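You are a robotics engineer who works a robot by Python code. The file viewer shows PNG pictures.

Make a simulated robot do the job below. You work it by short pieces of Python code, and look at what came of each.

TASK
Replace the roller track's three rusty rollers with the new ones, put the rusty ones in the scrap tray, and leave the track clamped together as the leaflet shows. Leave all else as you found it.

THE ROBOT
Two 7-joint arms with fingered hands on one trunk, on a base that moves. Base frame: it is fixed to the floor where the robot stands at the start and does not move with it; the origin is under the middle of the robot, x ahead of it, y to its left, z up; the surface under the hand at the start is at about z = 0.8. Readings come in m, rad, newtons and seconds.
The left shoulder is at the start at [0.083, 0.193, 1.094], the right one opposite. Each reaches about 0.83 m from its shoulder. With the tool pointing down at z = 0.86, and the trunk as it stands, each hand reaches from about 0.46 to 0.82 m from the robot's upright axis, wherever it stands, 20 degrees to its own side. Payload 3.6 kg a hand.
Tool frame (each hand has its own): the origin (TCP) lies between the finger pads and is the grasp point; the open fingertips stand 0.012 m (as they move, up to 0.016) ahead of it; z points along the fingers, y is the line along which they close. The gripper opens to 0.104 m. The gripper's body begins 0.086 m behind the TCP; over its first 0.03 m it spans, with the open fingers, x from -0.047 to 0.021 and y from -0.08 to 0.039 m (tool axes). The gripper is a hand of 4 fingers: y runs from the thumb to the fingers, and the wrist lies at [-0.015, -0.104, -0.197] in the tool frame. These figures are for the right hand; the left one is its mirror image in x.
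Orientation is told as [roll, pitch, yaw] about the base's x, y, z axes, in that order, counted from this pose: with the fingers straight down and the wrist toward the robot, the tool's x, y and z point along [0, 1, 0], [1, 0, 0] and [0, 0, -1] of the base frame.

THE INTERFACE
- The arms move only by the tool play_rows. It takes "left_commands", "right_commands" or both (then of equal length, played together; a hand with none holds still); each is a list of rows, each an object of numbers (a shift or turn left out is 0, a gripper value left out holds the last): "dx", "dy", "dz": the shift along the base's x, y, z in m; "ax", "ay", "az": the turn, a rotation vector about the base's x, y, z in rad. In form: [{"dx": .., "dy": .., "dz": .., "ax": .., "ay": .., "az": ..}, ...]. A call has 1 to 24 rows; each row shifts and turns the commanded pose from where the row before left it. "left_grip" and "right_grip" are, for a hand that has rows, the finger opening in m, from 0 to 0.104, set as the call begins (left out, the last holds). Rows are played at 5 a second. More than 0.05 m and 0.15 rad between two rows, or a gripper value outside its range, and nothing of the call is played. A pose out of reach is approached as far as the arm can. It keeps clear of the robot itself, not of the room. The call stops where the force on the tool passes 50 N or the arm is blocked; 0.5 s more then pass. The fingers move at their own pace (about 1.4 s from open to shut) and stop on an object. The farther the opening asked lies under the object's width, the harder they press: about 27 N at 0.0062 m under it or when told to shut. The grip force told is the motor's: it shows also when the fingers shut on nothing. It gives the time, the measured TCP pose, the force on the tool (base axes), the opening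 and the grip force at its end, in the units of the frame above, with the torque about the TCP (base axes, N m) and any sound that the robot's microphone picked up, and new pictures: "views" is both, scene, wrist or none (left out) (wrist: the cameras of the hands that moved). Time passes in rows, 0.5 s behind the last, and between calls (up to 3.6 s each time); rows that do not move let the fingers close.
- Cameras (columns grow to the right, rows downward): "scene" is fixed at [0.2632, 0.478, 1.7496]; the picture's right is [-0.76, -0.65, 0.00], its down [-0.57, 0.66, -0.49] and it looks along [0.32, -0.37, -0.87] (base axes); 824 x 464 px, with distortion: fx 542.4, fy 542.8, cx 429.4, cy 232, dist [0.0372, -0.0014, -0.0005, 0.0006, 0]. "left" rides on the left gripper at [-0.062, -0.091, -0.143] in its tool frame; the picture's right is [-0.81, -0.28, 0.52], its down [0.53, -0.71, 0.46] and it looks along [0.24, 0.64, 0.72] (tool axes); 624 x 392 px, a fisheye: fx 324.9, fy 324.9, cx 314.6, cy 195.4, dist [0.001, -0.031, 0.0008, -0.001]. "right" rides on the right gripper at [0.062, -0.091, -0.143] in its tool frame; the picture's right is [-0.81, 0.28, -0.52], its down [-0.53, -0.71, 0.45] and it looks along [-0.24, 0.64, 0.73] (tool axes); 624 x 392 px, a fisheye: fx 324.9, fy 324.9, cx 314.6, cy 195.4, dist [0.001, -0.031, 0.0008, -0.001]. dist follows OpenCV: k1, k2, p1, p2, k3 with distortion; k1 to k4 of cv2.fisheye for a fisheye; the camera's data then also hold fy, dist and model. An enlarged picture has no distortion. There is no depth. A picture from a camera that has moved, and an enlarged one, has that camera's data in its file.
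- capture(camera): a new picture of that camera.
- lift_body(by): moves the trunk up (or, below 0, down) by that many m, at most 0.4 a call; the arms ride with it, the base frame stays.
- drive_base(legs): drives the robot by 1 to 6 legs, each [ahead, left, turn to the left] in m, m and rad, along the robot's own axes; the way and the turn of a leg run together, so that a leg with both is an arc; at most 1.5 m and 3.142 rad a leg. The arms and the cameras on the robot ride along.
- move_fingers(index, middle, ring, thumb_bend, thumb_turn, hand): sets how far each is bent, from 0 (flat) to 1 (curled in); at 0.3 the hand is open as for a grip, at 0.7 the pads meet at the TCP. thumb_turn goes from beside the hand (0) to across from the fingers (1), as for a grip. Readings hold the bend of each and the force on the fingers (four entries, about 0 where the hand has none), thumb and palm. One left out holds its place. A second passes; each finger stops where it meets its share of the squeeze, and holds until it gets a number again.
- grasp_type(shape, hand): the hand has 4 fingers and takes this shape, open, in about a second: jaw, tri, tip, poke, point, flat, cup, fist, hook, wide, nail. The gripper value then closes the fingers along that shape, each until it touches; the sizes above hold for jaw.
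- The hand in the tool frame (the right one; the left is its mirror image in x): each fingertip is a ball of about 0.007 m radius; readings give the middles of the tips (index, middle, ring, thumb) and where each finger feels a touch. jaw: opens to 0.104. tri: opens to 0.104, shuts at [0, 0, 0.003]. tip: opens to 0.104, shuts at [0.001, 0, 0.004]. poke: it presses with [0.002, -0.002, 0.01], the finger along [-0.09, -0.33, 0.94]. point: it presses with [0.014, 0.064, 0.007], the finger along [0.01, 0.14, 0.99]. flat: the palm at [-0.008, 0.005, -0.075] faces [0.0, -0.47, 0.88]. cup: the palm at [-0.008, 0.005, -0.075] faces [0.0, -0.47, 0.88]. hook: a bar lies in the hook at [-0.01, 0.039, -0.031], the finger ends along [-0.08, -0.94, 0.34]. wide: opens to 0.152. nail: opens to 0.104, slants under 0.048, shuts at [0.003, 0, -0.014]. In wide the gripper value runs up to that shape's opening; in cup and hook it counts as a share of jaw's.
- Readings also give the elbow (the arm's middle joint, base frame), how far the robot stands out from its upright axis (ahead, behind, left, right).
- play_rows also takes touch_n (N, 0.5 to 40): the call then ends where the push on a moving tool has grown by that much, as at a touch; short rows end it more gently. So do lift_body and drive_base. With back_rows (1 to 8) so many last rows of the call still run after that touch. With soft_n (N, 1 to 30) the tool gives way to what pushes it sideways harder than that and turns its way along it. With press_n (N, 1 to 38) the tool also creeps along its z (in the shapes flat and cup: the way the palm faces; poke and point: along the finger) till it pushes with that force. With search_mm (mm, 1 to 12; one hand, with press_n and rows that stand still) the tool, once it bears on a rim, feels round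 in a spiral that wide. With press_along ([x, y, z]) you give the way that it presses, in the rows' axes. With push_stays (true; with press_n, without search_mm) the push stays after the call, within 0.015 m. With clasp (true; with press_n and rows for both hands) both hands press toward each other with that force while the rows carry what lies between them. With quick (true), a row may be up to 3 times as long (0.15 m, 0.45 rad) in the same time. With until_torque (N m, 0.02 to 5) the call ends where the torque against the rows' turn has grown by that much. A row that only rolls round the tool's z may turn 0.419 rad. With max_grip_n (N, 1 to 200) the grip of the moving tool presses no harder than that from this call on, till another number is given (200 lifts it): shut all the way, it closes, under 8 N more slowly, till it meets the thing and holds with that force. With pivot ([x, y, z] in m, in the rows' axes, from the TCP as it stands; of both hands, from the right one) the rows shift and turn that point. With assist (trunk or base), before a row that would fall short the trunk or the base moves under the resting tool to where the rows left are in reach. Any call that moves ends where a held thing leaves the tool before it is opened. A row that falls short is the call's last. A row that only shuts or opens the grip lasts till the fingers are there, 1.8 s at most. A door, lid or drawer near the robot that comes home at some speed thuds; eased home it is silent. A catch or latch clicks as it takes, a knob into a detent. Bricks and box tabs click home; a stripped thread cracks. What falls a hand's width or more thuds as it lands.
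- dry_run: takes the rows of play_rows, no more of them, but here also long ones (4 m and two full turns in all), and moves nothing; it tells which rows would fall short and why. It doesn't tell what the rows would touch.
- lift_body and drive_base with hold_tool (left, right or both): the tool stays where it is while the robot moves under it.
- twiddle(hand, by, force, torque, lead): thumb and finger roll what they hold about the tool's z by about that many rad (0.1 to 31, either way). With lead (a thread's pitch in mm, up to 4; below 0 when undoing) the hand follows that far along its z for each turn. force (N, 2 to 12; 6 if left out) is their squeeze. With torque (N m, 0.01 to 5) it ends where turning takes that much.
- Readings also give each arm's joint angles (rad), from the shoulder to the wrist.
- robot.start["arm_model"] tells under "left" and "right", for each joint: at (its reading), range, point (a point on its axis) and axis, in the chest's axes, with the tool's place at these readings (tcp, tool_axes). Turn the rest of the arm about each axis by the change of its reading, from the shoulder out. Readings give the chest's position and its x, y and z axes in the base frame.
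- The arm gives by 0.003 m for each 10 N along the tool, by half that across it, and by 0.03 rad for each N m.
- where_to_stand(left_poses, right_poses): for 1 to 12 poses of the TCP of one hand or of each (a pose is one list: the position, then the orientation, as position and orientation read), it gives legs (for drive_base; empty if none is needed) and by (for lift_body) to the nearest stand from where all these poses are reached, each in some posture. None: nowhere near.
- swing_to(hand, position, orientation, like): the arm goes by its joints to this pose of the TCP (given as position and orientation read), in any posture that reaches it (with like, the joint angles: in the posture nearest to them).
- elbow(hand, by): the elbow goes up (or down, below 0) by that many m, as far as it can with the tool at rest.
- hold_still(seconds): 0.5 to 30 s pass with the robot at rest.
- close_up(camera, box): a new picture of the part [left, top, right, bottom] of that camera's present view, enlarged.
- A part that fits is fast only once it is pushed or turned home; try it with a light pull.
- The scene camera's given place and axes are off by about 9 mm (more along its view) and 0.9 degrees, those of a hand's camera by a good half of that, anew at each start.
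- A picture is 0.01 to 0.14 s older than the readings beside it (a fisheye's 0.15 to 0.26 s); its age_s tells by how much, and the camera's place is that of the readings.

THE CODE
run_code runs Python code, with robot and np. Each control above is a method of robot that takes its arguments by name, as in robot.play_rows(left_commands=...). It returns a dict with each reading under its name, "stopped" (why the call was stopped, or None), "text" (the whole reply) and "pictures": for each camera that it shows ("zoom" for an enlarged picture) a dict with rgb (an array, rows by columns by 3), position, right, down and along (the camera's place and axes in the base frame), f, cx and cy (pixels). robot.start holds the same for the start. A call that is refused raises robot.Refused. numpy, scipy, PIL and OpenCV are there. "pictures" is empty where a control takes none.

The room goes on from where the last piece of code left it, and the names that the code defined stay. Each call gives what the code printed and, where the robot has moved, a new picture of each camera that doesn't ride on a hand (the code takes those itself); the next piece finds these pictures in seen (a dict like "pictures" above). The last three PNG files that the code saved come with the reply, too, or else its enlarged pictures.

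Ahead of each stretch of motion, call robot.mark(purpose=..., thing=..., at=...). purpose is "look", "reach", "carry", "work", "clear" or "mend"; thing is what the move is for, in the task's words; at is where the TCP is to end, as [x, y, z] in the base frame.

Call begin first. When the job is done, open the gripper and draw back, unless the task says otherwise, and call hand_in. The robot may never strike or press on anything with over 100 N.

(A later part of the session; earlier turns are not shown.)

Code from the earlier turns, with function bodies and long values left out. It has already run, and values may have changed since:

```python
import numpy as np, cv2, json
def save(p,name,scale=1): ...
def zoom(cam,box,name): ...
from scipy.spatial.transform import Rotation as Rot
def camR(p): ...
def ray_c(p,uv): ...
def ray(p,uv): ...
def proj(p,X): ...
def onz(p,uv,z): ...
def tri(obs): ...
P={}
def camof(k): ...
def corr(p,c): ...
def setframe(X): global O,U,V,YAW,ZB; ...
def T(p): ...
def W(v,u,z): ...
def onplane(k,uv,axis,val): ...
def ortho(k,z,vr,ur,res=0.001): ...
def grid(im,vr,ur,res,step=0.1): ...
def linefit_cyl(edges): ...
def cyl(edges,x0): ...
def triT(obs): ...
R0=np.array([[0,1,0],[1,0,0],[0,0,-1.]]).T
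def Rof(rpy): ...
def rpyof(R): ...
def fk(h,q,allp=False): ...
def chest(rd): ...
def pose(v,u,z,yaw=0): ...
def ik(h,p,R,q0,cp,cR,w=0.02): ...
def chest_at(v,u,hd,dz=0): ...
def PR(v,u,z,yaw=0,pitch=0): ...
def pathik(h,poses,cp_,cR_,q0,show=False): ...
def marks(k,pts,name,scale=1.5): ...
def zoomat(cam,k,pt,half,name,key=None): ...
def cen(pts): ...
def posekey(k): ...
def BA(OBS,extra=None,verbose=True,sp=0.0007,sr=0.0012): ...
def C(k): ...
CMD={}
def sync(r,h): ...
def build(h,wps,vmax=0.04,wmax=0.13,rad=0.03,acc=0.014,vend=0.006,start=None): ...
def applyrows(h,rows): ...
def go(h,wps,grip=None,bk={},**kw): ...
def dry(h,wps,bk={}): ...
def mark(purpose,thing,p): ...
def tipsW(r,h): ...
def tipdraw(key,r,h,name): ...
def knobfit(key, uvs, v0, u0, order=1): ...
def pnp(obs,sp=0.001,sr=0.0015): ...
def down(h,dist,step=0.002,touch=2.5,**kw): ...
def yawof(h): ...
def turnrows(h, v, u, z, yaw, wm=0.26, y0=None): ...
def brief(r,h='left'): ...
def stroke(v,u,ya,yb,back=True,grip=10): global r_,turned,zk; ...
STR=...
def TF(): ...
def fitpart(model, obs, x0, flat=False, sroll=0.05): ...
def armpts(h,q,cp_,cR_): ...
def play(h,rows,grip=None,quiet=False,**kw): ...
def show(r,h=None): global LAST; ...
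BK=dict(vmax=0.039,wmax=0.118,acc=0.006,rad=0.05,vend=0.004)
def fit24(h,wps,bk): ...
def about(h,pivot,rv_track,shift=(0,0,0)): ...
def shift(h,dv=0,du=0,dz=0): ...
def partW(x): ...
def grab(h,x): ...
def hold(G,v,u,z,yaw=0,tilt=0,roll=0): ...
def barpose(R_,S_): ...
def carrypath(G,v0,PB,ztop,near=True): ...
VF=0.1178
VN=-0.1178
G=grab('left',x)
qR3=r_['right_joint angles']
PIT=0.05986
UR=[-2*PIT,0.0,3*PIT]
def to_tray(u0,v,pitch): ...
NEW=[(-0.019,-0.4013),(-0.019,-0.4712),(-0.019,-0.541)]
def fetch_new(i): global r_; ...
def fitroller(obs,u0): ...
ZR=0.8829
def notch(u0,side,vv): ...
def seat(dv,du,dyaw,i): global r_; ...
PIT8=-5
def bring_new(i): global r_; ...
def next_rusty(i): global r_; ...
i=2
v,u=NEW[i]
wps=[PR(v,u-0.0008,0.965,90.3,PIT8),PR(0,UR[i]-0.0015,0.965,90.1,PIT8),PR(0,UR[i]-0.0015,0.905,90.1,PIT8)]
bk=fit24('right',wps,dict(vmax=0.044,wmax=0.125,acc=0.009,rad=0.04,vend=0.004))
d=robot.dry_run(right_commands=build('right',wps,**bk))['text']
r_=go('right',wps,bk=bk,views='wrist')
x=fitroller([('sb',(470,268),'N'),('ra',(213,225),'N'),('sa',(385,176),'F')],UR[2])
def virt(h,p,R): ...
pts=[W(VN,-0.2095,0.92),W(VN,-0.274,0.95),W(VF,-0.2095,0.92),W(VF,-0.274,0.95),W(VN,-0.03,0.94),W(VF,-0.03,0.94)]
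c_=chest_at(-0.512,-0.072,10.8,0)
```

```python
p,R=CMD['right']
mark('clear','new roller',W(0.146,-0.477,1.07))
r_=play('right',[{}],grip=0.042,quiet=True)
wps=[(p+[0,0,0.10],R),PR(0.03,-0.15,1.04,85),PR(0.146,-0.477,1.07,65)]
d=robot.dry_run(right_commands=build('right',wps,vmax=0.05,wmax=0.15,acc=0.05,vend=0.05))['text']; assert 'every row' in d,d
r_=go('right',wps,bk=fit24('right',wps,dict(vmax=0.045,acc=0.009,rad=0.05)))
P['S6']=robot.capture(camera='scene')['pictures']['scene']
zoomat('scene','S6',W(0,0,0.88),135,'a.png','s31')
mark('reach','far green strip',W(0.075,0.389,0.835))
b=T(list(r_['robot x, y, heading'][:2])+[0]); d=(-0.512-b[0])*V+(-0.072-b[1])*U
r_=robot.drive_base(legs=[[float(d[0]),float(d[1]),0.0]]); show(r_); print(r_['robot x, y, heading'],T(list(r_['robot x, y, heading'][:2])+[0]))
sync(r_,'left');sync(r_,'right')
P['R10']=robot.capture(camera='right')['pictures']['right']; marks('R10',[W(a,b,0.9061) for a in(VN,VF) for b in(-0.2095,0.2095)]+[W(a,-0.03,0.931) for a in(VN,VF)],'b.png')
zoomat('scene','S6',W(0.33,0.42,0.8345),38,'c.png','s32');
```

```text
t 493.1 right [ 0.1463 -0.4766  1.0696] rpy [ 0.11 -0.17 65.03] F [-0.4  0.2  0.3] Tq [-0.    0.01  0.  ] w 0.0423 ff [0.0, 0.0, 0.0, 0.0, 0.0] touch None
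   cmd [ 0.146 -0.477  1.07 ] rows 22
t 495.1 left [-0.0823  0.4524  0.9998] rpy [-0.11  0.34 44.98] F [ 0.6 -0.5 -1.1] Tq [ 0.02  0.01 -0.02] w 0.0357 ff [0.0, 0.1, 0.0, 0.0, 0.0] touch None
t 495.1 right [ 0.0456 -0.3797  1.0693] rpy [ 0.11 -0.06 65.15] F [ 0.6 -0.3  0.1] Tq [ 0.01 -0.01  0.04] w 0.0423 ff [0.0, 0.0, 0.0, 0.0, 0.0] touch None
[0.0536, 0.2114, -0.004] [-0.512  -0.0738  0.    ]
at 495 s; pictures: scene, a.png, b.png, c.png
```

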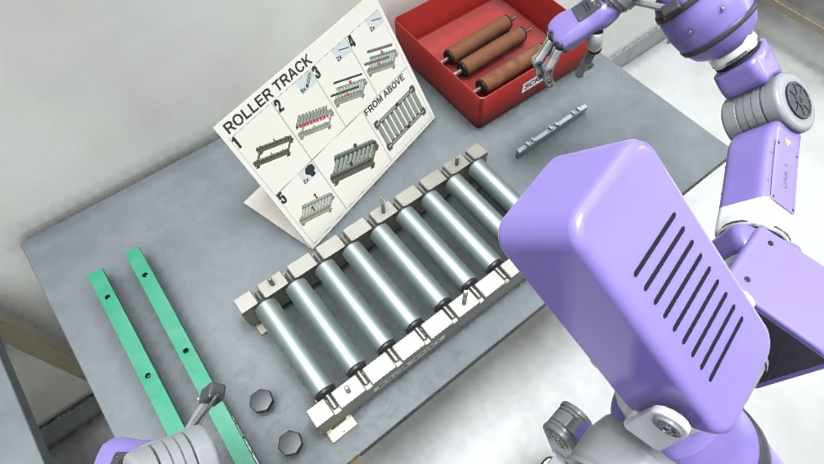

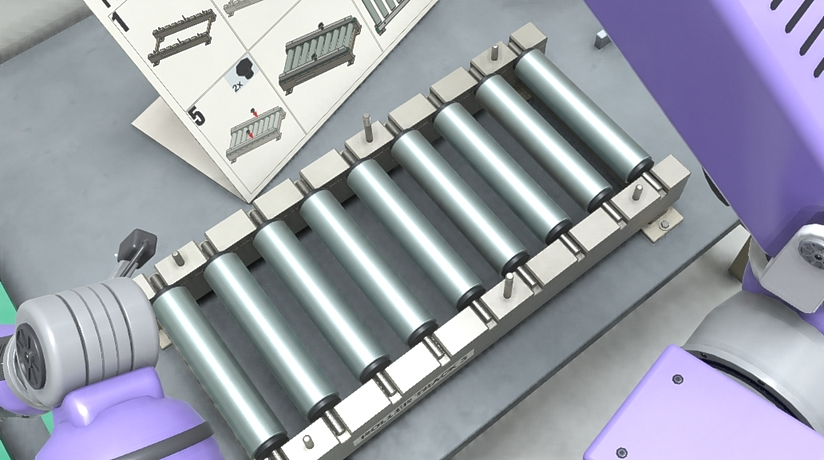

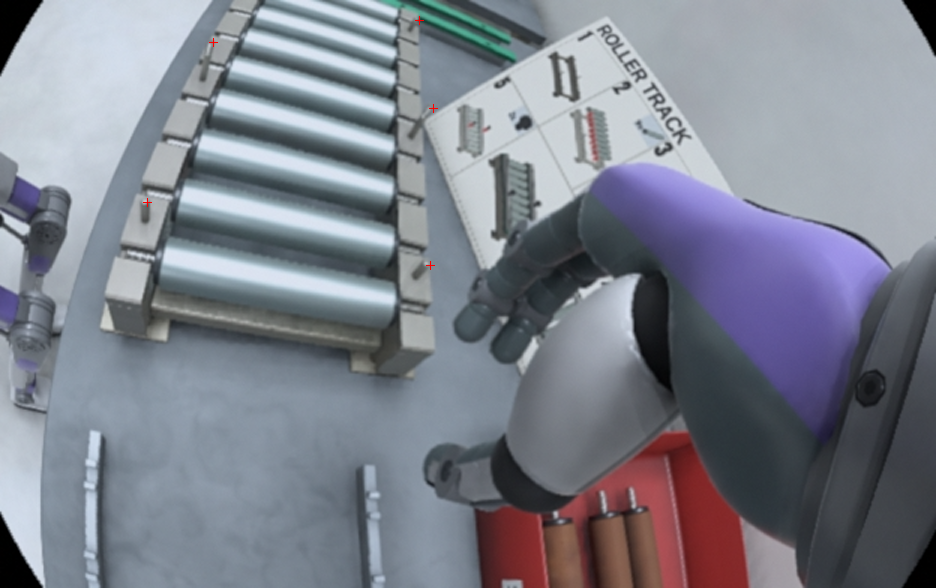

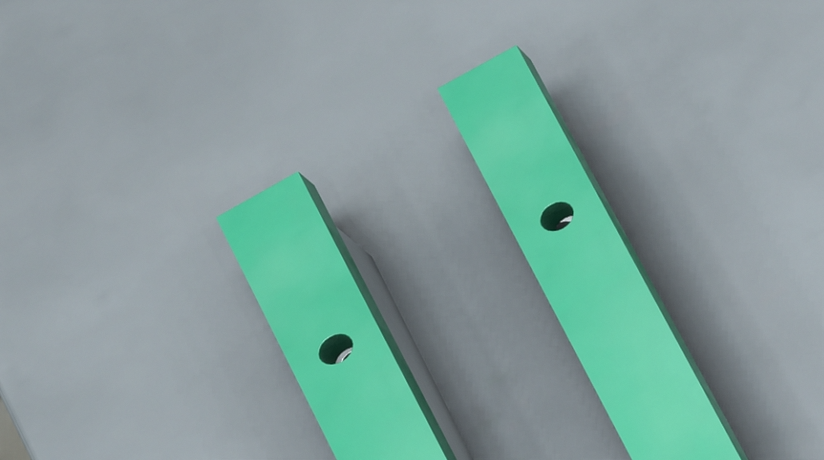

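```python
zoomat('scene','S6',W(0.128,0.425,0.8345),34,'a.png','s33')
zoomat('scene','S6',W(VF,-0.12,0.91),55,'b.png','s34')
zoomat('right','R10',W(VF,-0.13,0.91),70,'c.png','r27');
```

```text
at 495 s; pictures: a.png, b.png, c.png
```

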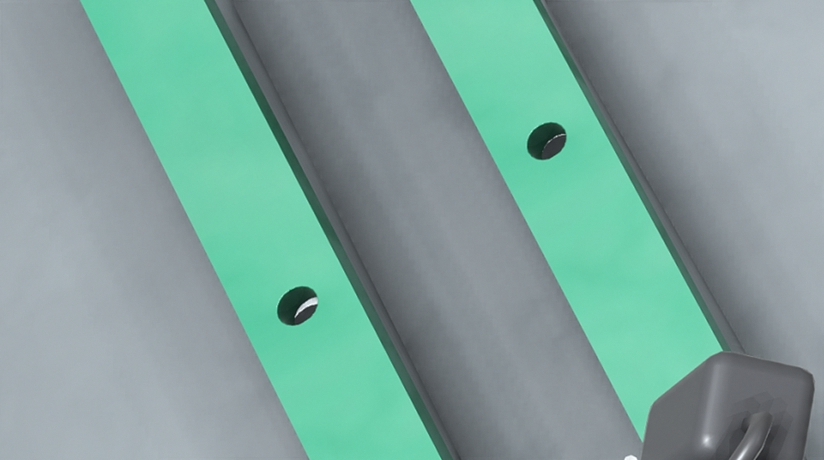

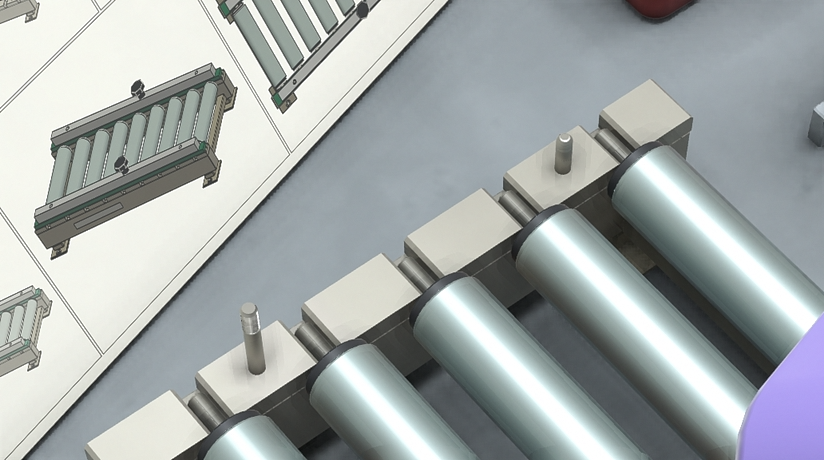

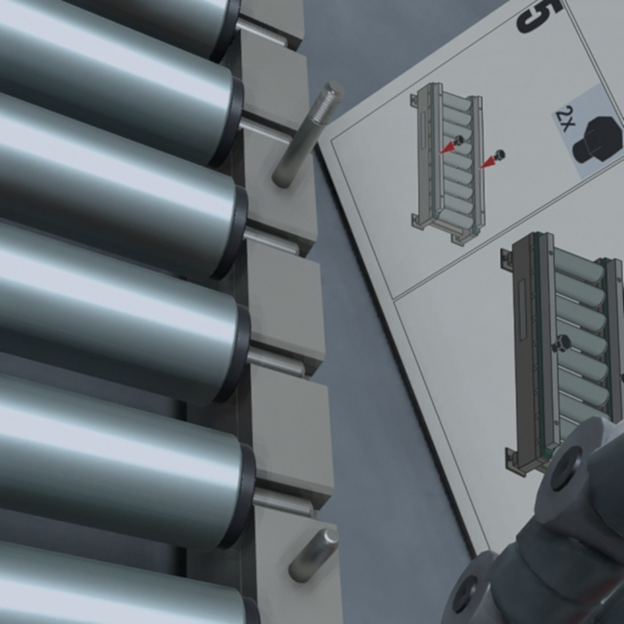

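```python
xS1=fitpart(STR,[('s32',(336,349),'hR'),('s32',(217,218),'Rp'),('s32',(298,171),'Rm'),('s33',(297.5,305.5),'hS')],[0.097,0.458,0.8345,0.0,0,np.pi/2],flat=0.0003)
xS2=fitpart(STR,[('s32',(557,216),'hR'),('s32',(438,90),'Rp'),('s32',(517,45),'Rm'),('s33',(546.5,141),'hS')],[0.097,0.39,0.8345,0.0,0,np.pi/2],flat=0.0003)
print('stud',triT([('s34',(249,309)),('r27',(335,89))]),'pin',triT([('s34',(565,138)),('r27',(331,537))]))
def Gof(ug,dz,tilt=0): 
    return (np.array([0,ug,dz]),Rot.from_euler('x',np.radians(tilt)).as_matrix()@R0)
def xs(x): return x[0],x[1],x[2],np.degrees(x[5])
def pick_part(xp,ug,dz,opening,force,thing):
    global r_
    v,u,z,yw=xs(xp); g0=Gof(ug,dz)
    mark('reach',thing,hold(g0,v,u,z,yw)[0])
    p,R=CMD['left']; pt=T(p)
    wps=([(p+[0,0,0.06],R),PR(0.07,0.30,0.985,50)] if pt[1]<0.3 else [])+[hold(g0,v,u,z+0.085,yw),hold(g0,v,u,z,yw)]
    d=robot.dry_run(left_commands=build('left',wps,vmax=0.05,wmax=0.15,acc=0.05,vend=0.05))['text']; assert 'every row' in d,d
    r_=go('left',wps,grip=opening,bk=fit24('left',wps,dict(vmax=0.042,wmax=0.135,acc=0.009,rad=0.04,vend=0.003)))
    assert not r_['stopped'] and max(r_['left_finger forces'])<1
    r_=play('left',[{},{},{}],grip=0.0,max_grip_n=force)
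def backpath(xp,ug,dz,vt,ztop,t0,t1):
    v,u,z,yw=xs(xp); near=vt<0; tt=lambda f:Gof(ug,dz,t0+(t1-t0)*f)
    return [hold(tt(0),v,u,z+0.02,yw),hold(tt(0.1),v,u,0.925,yw),hold(tt(0.35),0.04,0.36,0.982,53),hold(tt(0.6),-0.03 if near else 0.05,0.2,0.99,20 if near else 14),hold(tt(0.85),vt,0,0.99,0),hold(tt(1),vt,0,ztop,0)]
pick_part(xS2,0.0235,0.0005,0.036,23,'far green strip')
zoomat('left',None,np.array(r_['left_position']),70,'a.png','l37');
```

```text
pose vuz [0.0981 0.4564 0.8345] tilt,roll,yaw deg [ 0.    0.   88.94] res mm [0.04 0.24 0.22 0.01]
    hL [-0.1113  0.4603  0.8345]
    hS [0.1281 0.4559 0.8345]
    hR [0.3076 0.4526 0.8345]
pose vuz [0.0982 0.3888 0.8345] tilt,roll,yaw deg [ 0.    0.   88.19] res mm [0.18 0.33 0.13 0.03]
    hL [-0.1112  0.3954  0.8345]
    hS [0.1282 0.3878 0.8345]
    hR [0.3076 0.3821 0.8345]
stud (array([ 0.1159, -0.0296,  0.9317]), [0.001, 0.001]) pin (array([ 0.1163, -0.2089,  0.907 ]), [0.0006, 0.0006])
t 497.8 left [0.0743 0.3883 0.8357] rpy [ 0.06  0.17 88.18] F [-0.3  0.6 -0.3] Tq [0.03 0.02 0.01] w 0.0357 ff [0.0, 0.0, 0.1, 0.0, 0.0] touch None
   cmd [0.0747 0.3895 0.835 ] rows 12
t 499.4 left [0.0742 0.3881 0.8354] rpy [ 0.06  0.17 88.18] F [0.1 0.2 0.1] Tq [0.05 0.02 0.01] w 0.0208 ff [10.4, 9.9, 0.1, 0.1, 20.1] touch [[-0.0085, 0.013, 0.0042], [0.0093, 0.013, 0.0034], None, [0.0001, -0.013, 0.0029]]
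   cmd [0.0747 0.3895 0.835 ] rows 3
at 499 s; pictures: scene, a.png
```

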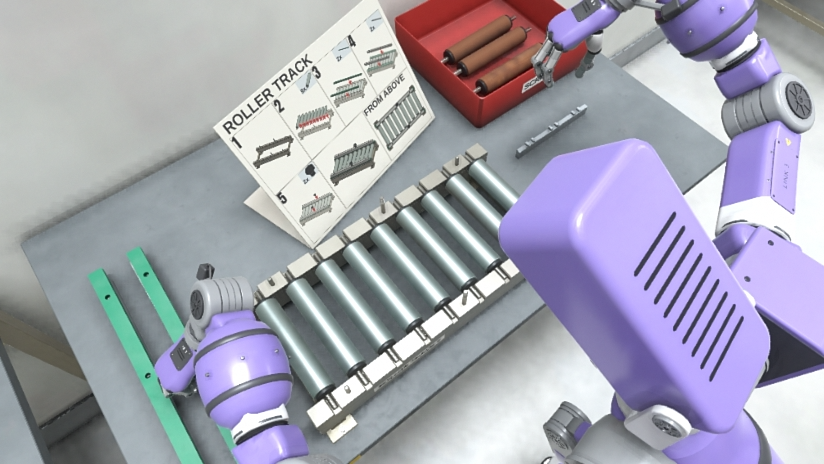

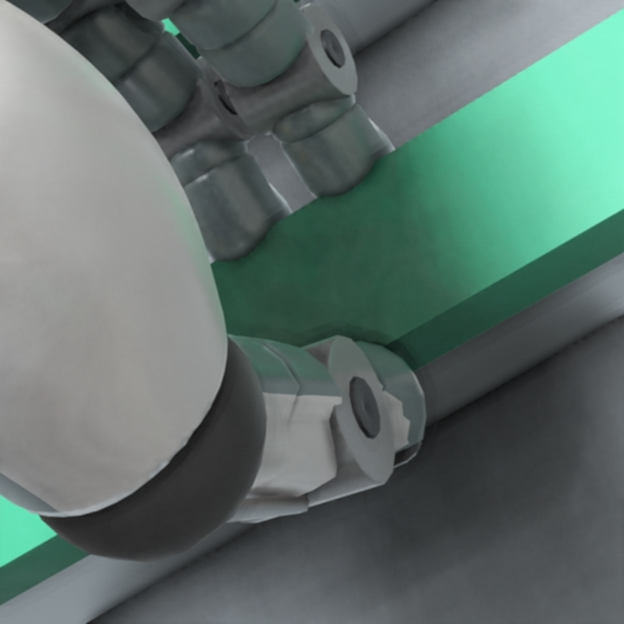

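```python
mark('carry','far green strip',W(VF,0.0235,0.893))
wps=backpath(xS2,0.0235,0.0005,VF,0.951,-2.5,-4.8)
bk=fit24('left',wps,BK)
d=robot.dry_run(left_commands=build('left',wps,**bk))['text']; assert 'every row' in d,d
r_=go('left',wps,bk=bk); r_=play('left',[{},{}],views='wrist')
def look(vt,z):
    P['Lh']=robot.capture(camera='left')['pictures']['left']; P['Rh']=robot.capture(camera='right')['pictures']['right']
    zoomat('scene','S6',W(vt,0.228,z-0.02),28,'a.png','sL')
    zoomat('right','Rh',W(vt,-0.225,z-0.025),44,'b.png','rR')
    zoomat('left','Lh',W(vt,-0.028,z-0.02),50,'c.png','lS')
look(VF,0.951)
```

```text
t 504.6 left [0.1166 0.0224 0.9528] rpy [-4.81  0.    0.17] F [-0.3  0.4 -1. ] Tq [ 0.    0.05 -0.01] w 0.0193 ff [10.8, 10.3, 0.0, 0.1, 21.1] touch [[-0.0086, 0.0133, 0.0029], [0.0093, 0.0128, 0.0028], None, [0.0005, -0.0135, 0.0035]]
   cmd [0.1178 0.0235 0.9515] rows 24
t 505.0 left [0.1168 0.0224 0.9523] rpy [-4.81  0.    0.17] F [ 0.3  0.1 -1.4] Tq [ 0.03 -0.   -0.02] w 0.0193 ff [10.7, 10.4, 0.1, 0.1, 21.0] touch [[-0.0086, 0.0126, 0.0033], [0.0088, 0.0134, 0.0036], None, [0.0, -0.0127, 0.0028]]
   cmd [0.1178 0.0235 0.9515] rows 2
at 505 s; pictures: scene, a.png, b.png, c.png
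```

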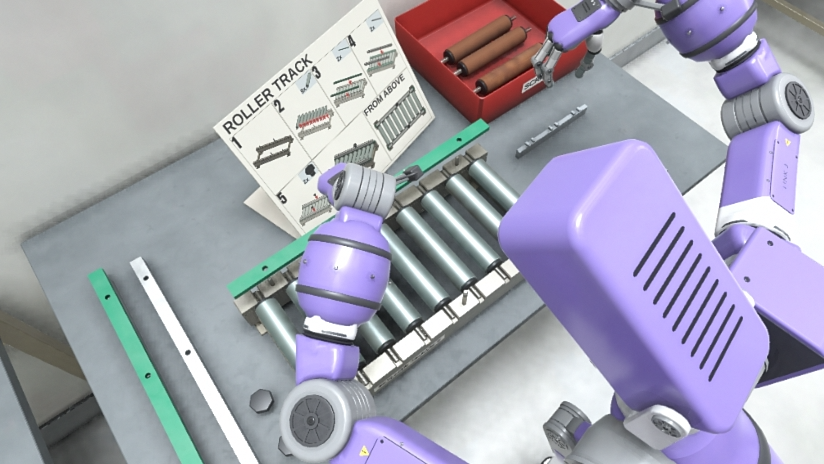

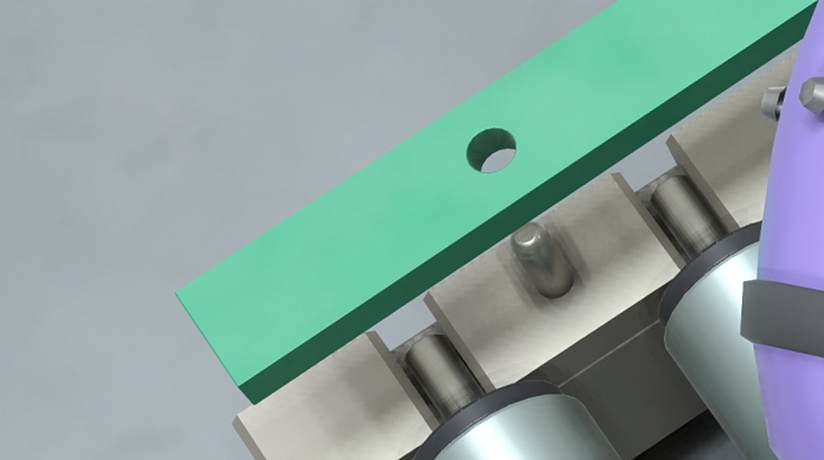

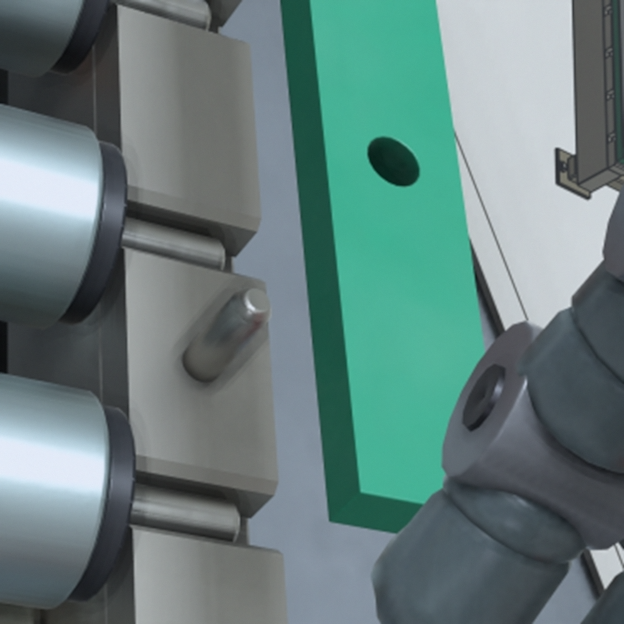

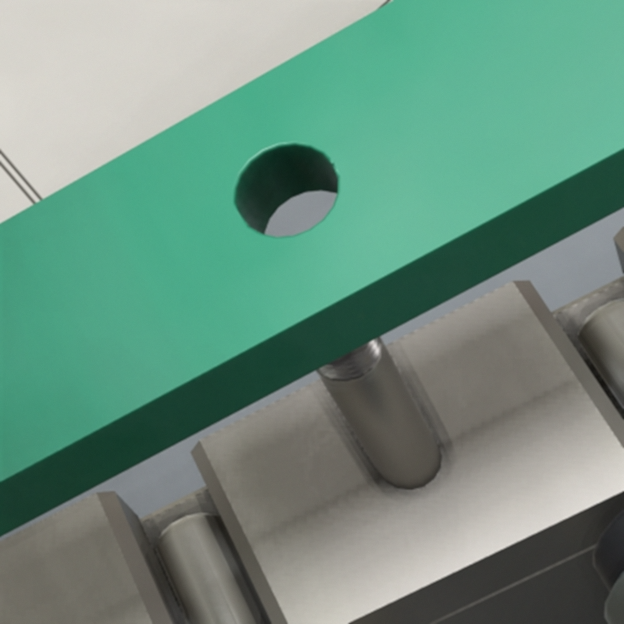

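```python
pnp([('rR',(254,299),W(VF,-0.2095,0.9061)),('rR',(276,480),notch(-4*PIT,1,0.1327)),('rR',(135,458),notch(-4*PIT,1,0.1029)),('rR',(260,218),notch(-3*PIT,1,0.1327))],sp=0.0012)
pnp([('lS',(202,442),notch(0,-1,0.1327)),('lS',(516,281),notch(-PIT,1,0.1327)),('lS',(99,492),notch(0,1,0.1327))],sp=0.0012)
print(onplane('sL',(527,236),'z',0.9061))
x=fitpart(STR,[('sL',(491,150),'hL'),('sL',(175,294),'Lp'),('sL',(238,388),'Lm'),('rR',(393.5,161),'hR'),('rR',(361,493),'Rm'),('rR',(329,522),'Rmb'),('lS',(287,190),'hS')],[VF,0,0.951,0,0,0])
```

```text
pnp [ 0.0007  0.0003 -0.0001 -0.0009  0.0011  0.0018] max res mm 0.7102102143334565
pnp [-0.0008  0.0001 -0.0006 -0.     -0.0002  0.0002] max res mm 0.2035619596203464
[0.1175 0.2096 0.9061]
pose vuz [ 0.1158 -0.0024  0.9531] tilt,roll,yaw deg [-0.74  0.7   0.69] res mm [0.16 0.33 0.05 0.14 0.11 0.17 0.48]
    hL [0.1132 0.2071 0.9504]
    hS [ 0.1162 -0.0323  0.9535]
    hR [ 0.1184 -0.2118  0.9559]
at 505 s; pictures: none, as the robot has not moved
```

```python
def align(x,vt,z,tilt=0,du=0,dv=0,roll=None):
    global r_,G
    G=grab('left',x)
    r_=go('left',[hold(G,vt+dv,du,z,0,tilt,np.degrees(x[4]) if roll is None else roll)],bk=dict(vmax=0.005,wmax=0.02,acc=0.003,vend=0.002),quiet=True)
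VFs=0.1176
align(x,VFs,0.946,tilt=-0.2)
r_=down('left',0.026,0.002,2.5)
p=T(r_['left_position']); look(VF,p[2]+0.01)
```

```text
t 508.8 left [0.1191 0.0256 0.925 ] rpy [-4.3  -0.23 -1.09] F [ 0.5 -0.2  0.1] Tq [-0.02  0.02  0.01] w 0.0192 ff [10.8, 10.4, 0.0, 0.1, 21.2] touch [[-0.0091, 0.0136, 0.003], [0.0094, 0.0132, 0.0031], None, [-0.0002, -0.0133, 0.0038]]
   STOP: stopped in row 12 (left hand): the force on the tool changed by as much as was asked; the commanded pose now l
   cmd [0.1199 0.0258 0.925 ] rows 13
at 509 s; pictures: scene, a.png, b.png, c.png
```

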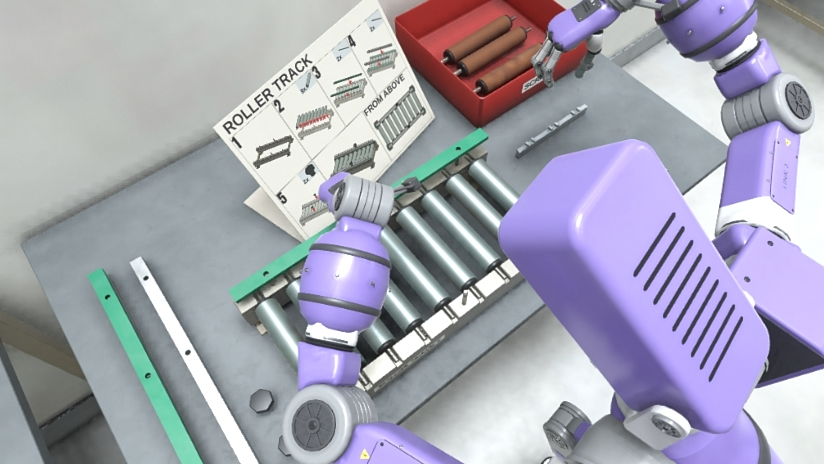

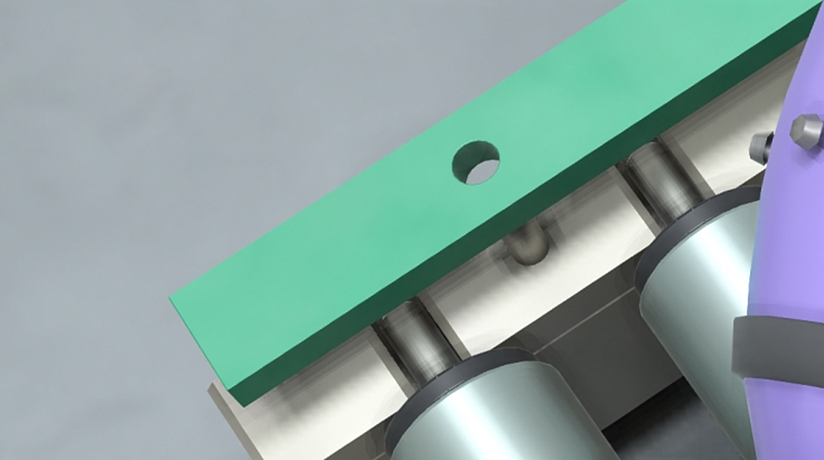

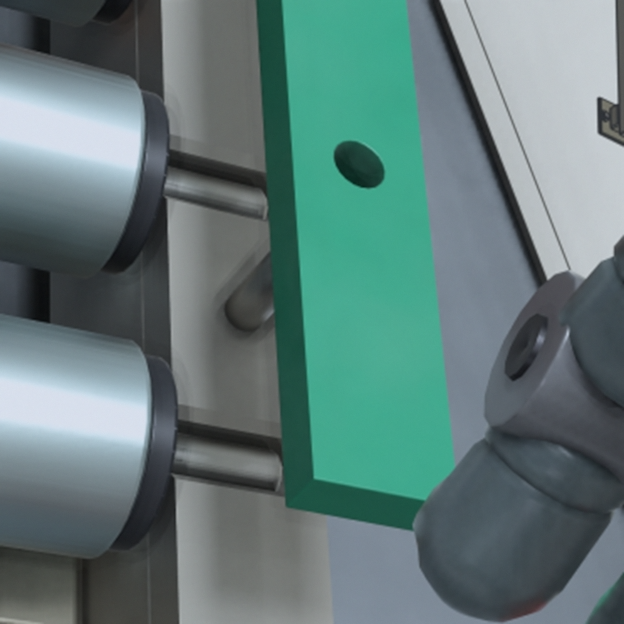

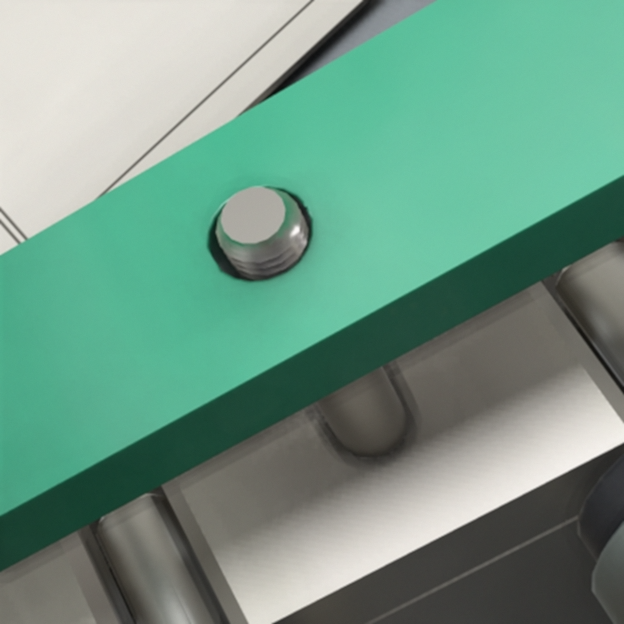

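```python
pnp([('lS',(253,214),W(VFs,-0.030,0.931)),('lS',(247,622),notch(0,-1,0.1035))][:1],sp=0.001)
x=fitpart(STR,[('sL',(476,162),'hL'),('sL',(168,298),'Lp'),('sL',(228,391),'Lm'),('rR',(359,164),'hR'),('rR',(315,479),'Rm'),('rR',(286,507),'Rmb'),('lS',(260,233),'hS')],[VF,0,0.926,0,0,0])
print(onplane('rR',(248,308),'z',ZR))
```

```text
pnp [ 0.0015  0.0004 -0.0004 -0.0002  0.0006  0.    ] max res mm 0.05175500262213917
pose vuz [0.1171 0.0003 0.928 ] tilt,roll,yaw deg [-1.83  0.88 -0.85] res mm [0.22 0.12 0.15 0.3  0.12 0.07 0.08]
    hL [0.1201 0.2097 0.9213]
    hS [ 0.1167 -0.0297  0.929 ]
    hR [ 0.1141 -0.2091  0.9347]
[ 0.1175 -0.2077  0.8829]
at 509 s; pictures: none, as the robot has not moved
```

```python
r_=go('left',[about('left',(VFs,-0.03,0.924),(1.3,0,0.7),(-0.0004,0,-0.003))],bk=dict(vmax=0.004,wmax=0.015,acc=0.002,vend=0.002))
r_=down('left',0.016,0.002,3.5)
p=T(r_['left_position']); look(VF,p[2]+0.015)
```

```text
t 509.9 left [0.1192 0.025  0.9238] rpy [-2.86 -0.11 -0.17] F [-0.6 -0.7 -1.8] Tq [ 0.04 -0.04  0.  ] w 0.0192 ff [10.7, 10.3, 0.0, 0.0, 21.0] touch [[-0.0093, 0.0128, 0.0047], [0.0093, 0.0133, 0.0032], None, [-0.0001, -0.0123, 0.0031]]
   cmd [0.1188 0.0258 0.9233] rows 3
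t 511.9 left [0.1193 0.0249 0.9081] rpy [-2.86 -0.11 -0.17] F [-0.   0.6 -1. ] Tq [ 0.04  0.02 -0.02] w 0.0192 ff [10.8, 10.1, 0.0, 0.1, 20.9] touch [[-0.0086, 0.0133, 0.0035], [0.0095, 0.0129, 0.003], None, [0.0005, -0.0131, 0.0023]]
   cmd [0.1188 0.0258 0.9073] rows 8
at 512 s; pictures: scene, a.png, b.png, c.png
```

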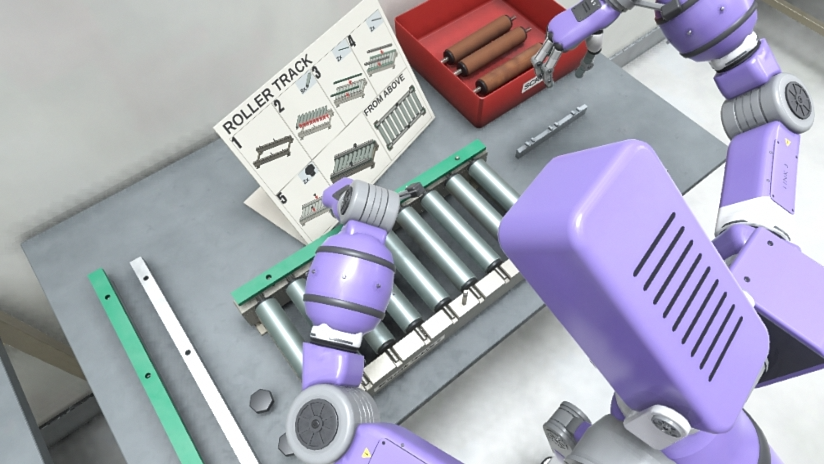

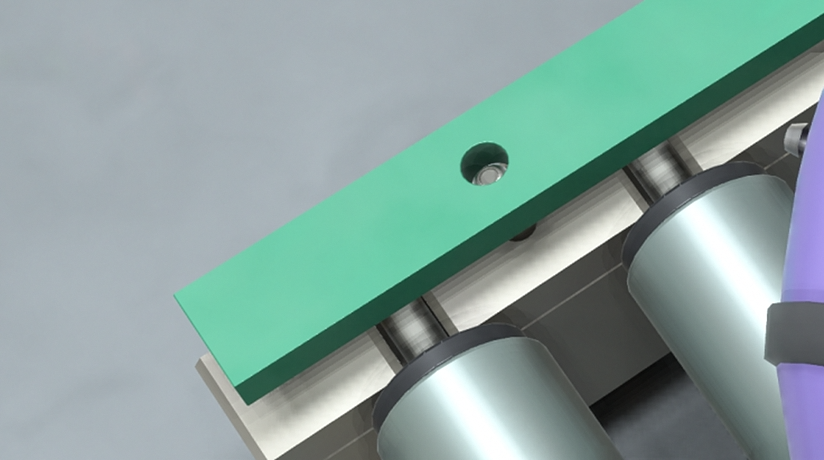

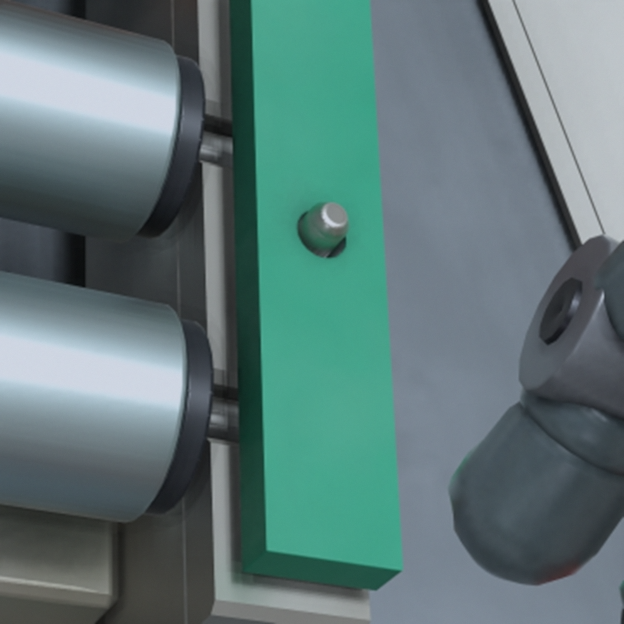

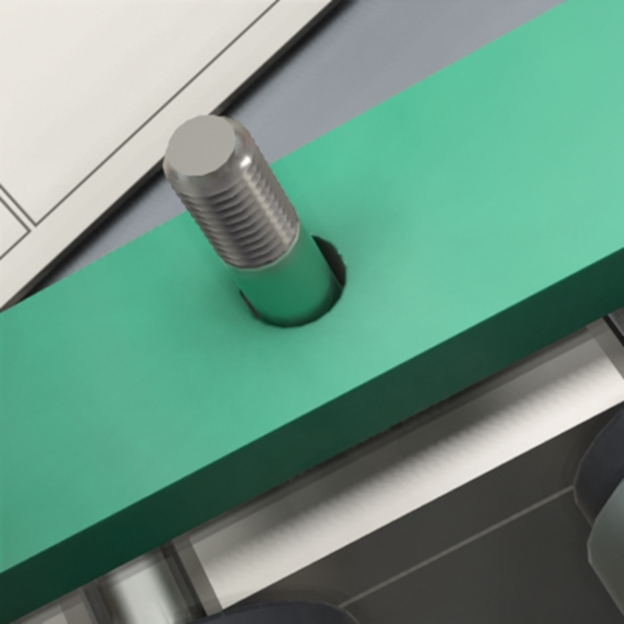

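```python
r_=down('left',0.018,0.002,5)
zoomat('scene','S6',W(VF,0.228,0.895),28,'a.png','sL')
zoomat('scene','S6',W(VF,-0.228,0.895),28,'b.png','sR');
```

```text
t 514.5 left [0.1181 0.0241 0.8944] rpy [-3.04 -0.17 -0.28] F [-0.5  0.3  1.4] Tq [-0.01 -0.    0.02] w 0.0192 ff [11.0, 10.3, 0.1, 0.0, 21.2] touch [[-0.0087, 0.0119, 0.0043], [0.009, 0.0126, 0.0028], None, [0.0002, -0.0127, 0.0033]]
   STOP: stopped in row 9 (left hand): the force on the tool changed by as much as was asked; the commanded pose now li
   cmd [0.1188 0.0258 0.8944] rows 9
at 514 s; pictures: scene, a.png, b.png
```

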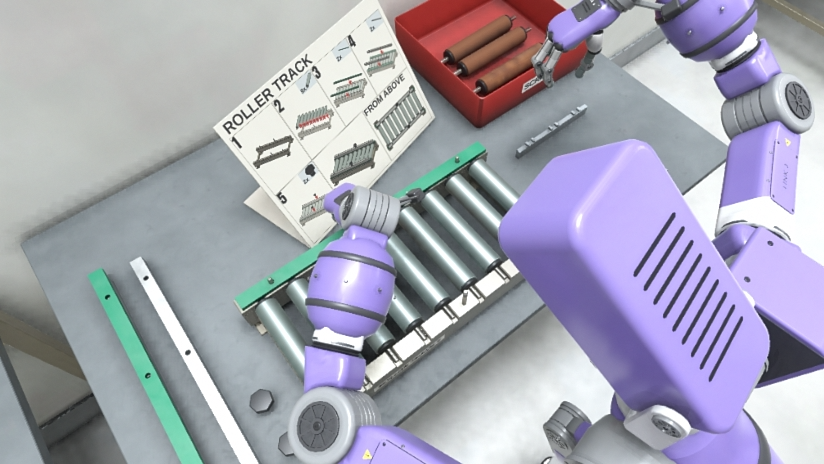

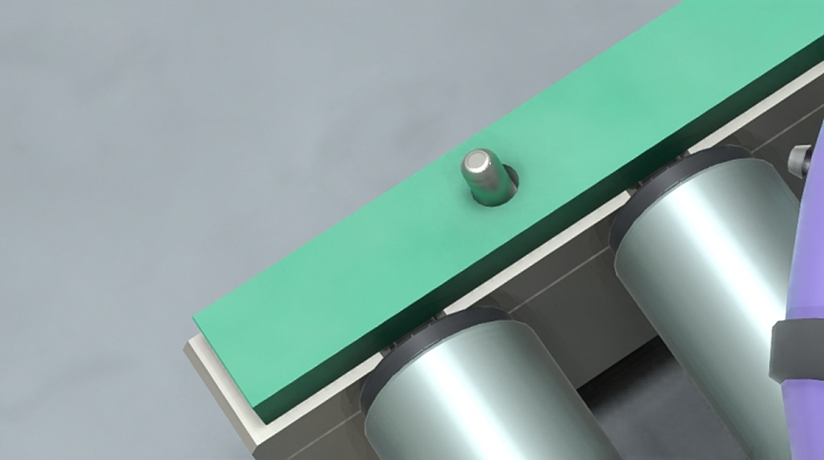

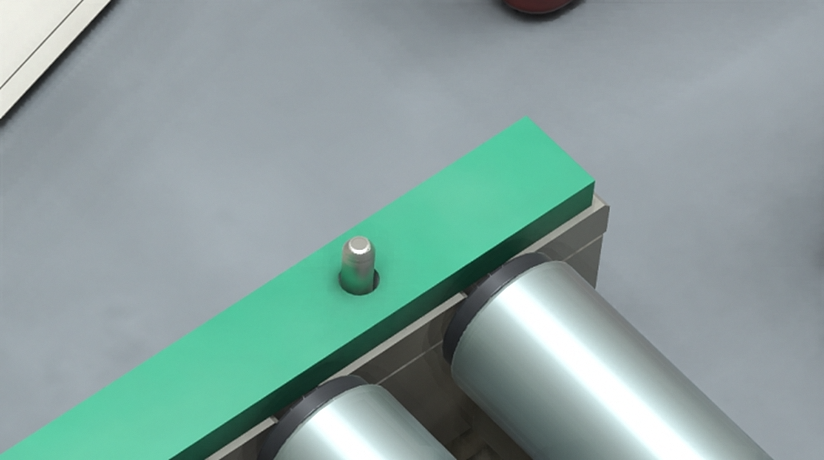

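```python
mark('clear','far green strip',CMD['left'][0]+[0,0,0.06])
r_=play('left',[{}],grip=0.034,quiet=True)
pick_part(xS1,0.030,0.0005,0.036,23,'near green strip')
assert r_['left_gripper_width']>0.015 and all(t is not None for t in [r_['left_touch'][i] for i in(0,1,3)])
mark('carry','near green strip',W(VN,0.030,0.894))
wps=backpath(xS1,0.030,0.0005,VN,0.951,-3.0,-5.2)
bk=fit24('left',wps,BK)
d=robot.dry_run(left_commands=build('left',wps,**bk))['text']; assert 'every row' in d,d
r_=go('left',wps,bk=bk); r_=play('left',[{},{}],quiet=True)
look(VN,0.951)
```

```text
t 520.0 left [0.0677 0.457  0.8338] rpy [ 0.    0.11 88.93] F [0.1 0.1 0.2] Tq [0.02 0.01 0.  ] w 0.0353 ff [0.0, 0.1, 0.1, 0.1, 0.0] touch None
   cmd [0.0681 0.457  0.835 ] rows 19
t 521.5 left [0.068  0.4576 0.8342] rpy [-0.06  0.   88.93] F [0.  0.9 0.1] Tq [ 0.05  0.01 -0.01] w 0.0193 ff [11.1, 11.9, 0.0, 0.1, 20.2] touch [[-0.0088, 0.0129, 0.004], [0.0083, 0.0141, 0.0048], None, [-0.0003, -0.0132, 0.003]]
   cmd [0.0681 0.457  0.835 ] rows 3
t 526.7 left [-0.1175  0.0282  0.9496] rpy [-5.16  0.23  0.  ] F [ 0.3  0.1 -1.1] Tq [ 0.05 -0.    0.01] w 0.0198 ff [11.7, 10.3, 0.1, 0.0, 21.9] touch [[-0.0089, 0.0124, 0.0044], [0.0092, 0.0132, 0.0036], None, [-0.0002, -0.0139, 0.0023]]
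   cmd [-0.1178  0.03    0.9515] rows 24
at 527 s; pictures: scene, a.png, b.png, c.png
```

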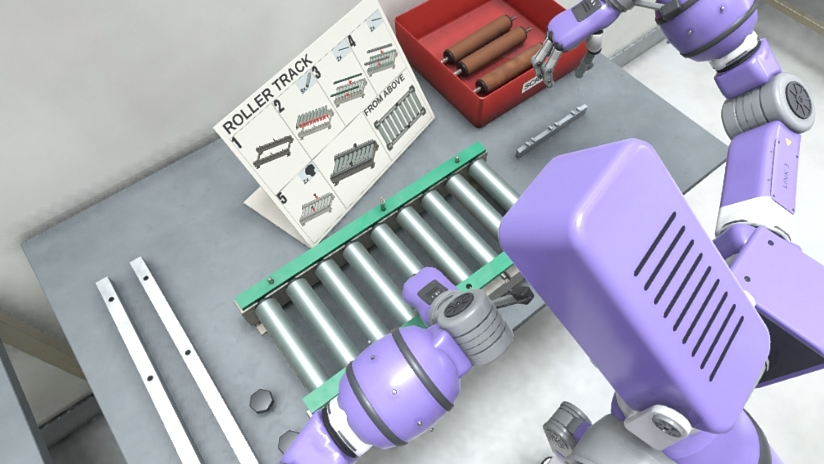

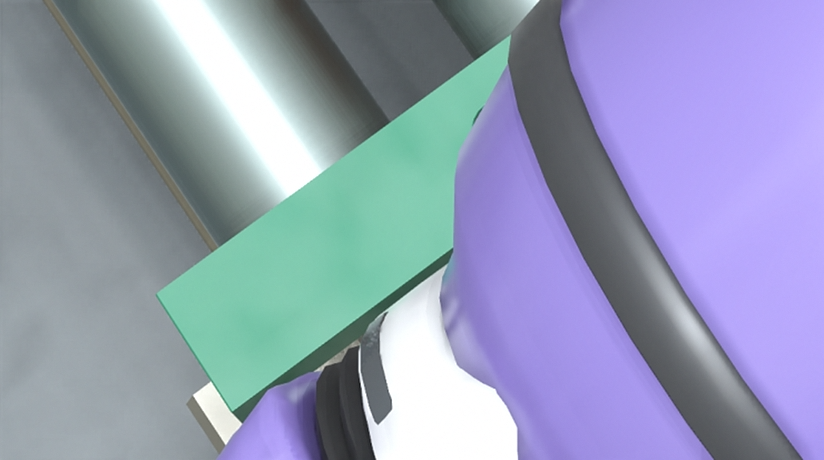

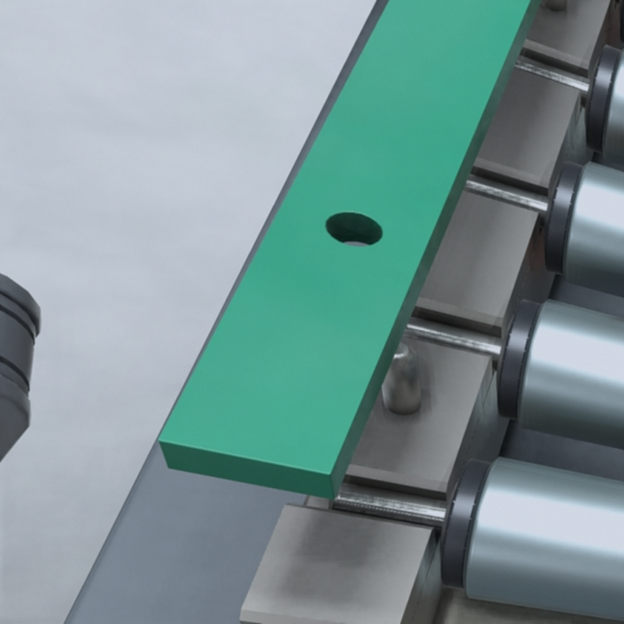

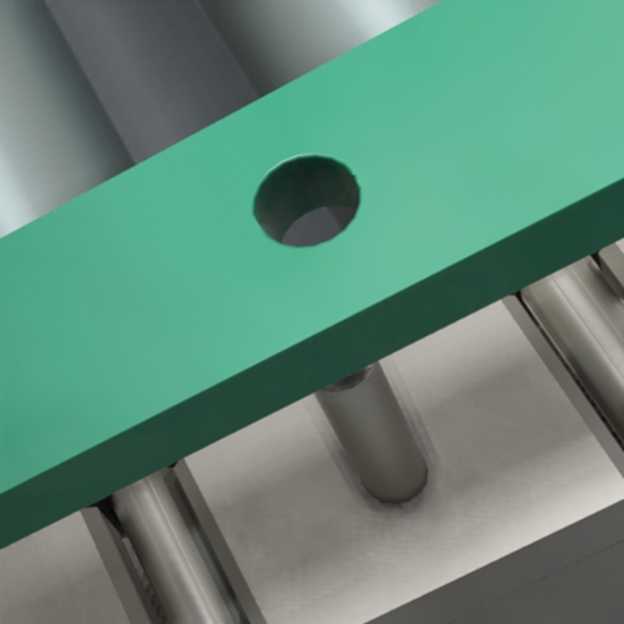

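```python
zoomat('scene','S6',W(VN,-0.04,0.93),22,'a.png','sS')
pnp([('rR',(286,505),notch(-4*PIT,-1,-0.1327)),('rR',(432,529),notch(-4*PIT,-1,-0.1029)),('rR',(448,482),notch(-4*PIT,1,-0.1029)),('rR',(402,399),W(VN,-0.2095,ZR))],sp=0.0012)
pnp([('lS',(396,473),W(VN,-0.030,ZR))],sp=0.001)
obs=[('sL',(156,294),'Lp'),('sL',(231,412),'Lm'),('rR',(354,229),'hR'),('rR',(159,441),'Rm'),('rR',(332,474),'Rp'),('lS',(307,200.5),'hS')]
x=fitpart(STR,obs,[VN,0,0.951,0,0,0])
```

```text
pnp [-0.0005 -0.0004  0.002  -0.0013  0.0007  0.0005] max res mm 0.7631619071304108
pnp [ 0.     -0.0006  0.0001  0.0003  0.     -0.0001] max res mm 0.019090822394027263
pose vuz [-0.1196 -0.0037  0.9514] tilt,roll,yaw deg [-0.21  0.47 -0.57] res mm [0.21 0.22 0.3  0.12 0.19 0.08]
    hL [-0.1175  0.2058  0.9506]
    hS [-0.1199 -0.0337  0.9515]
    hR [-0.1216 -0.2131  0.9521]
at 527 s; pictures: a.png
```

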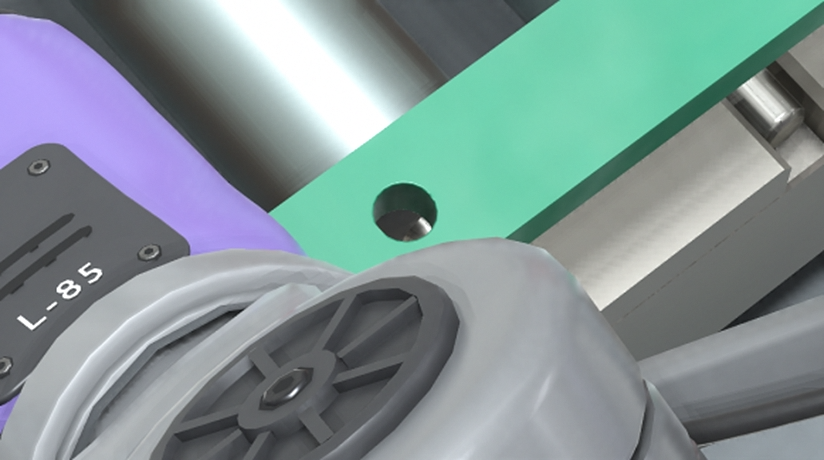

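```python
x=fitpart(STR,obs+[('sS',(405,212),'hS')],x)
x2=x.copy(); x2[5]*=0.7
align(x2,VN,0.946,tilt=-0.2)
r_=down('left',0.022,0.002,3.5)
p=T(r_['left_position']); look(VN,p[2]+0.01)
```

```text
pose vuz [-0.1195 -0.0037  0.9513] tilt,roll,yaw deg [-0.21  0.47 -0.57] res mm [0.22 0.22 0.31 0.11 0.18 0.07 0.06]
    hL [-0.1175  0.2058  0.9505]
    hS [-0.1198 -0.0337  0.9514]
    hR [-0.1216 -0.2131  0.9521]
t 530.9 left [-0.1165  0.0337  0.9221] rpy [-5.04  0.17  0.12] F [ 0.2 -0.1 -1.3] Tq [0.03 0.03 0.  ] w 0.0198 ff [11.8, 10.4, 0.0, 0.0, 22.0] touch [[-0.0093, 0.0135, 0.0041], [0.009, 0.0133, 0.0042], None, [-0.0004, -0.0132, 0.0032]]
   cmd [-0.1163  0.0337  0.9242] rows 11
at 531 s; pictures: scene, a.png, b.png, c.png
```

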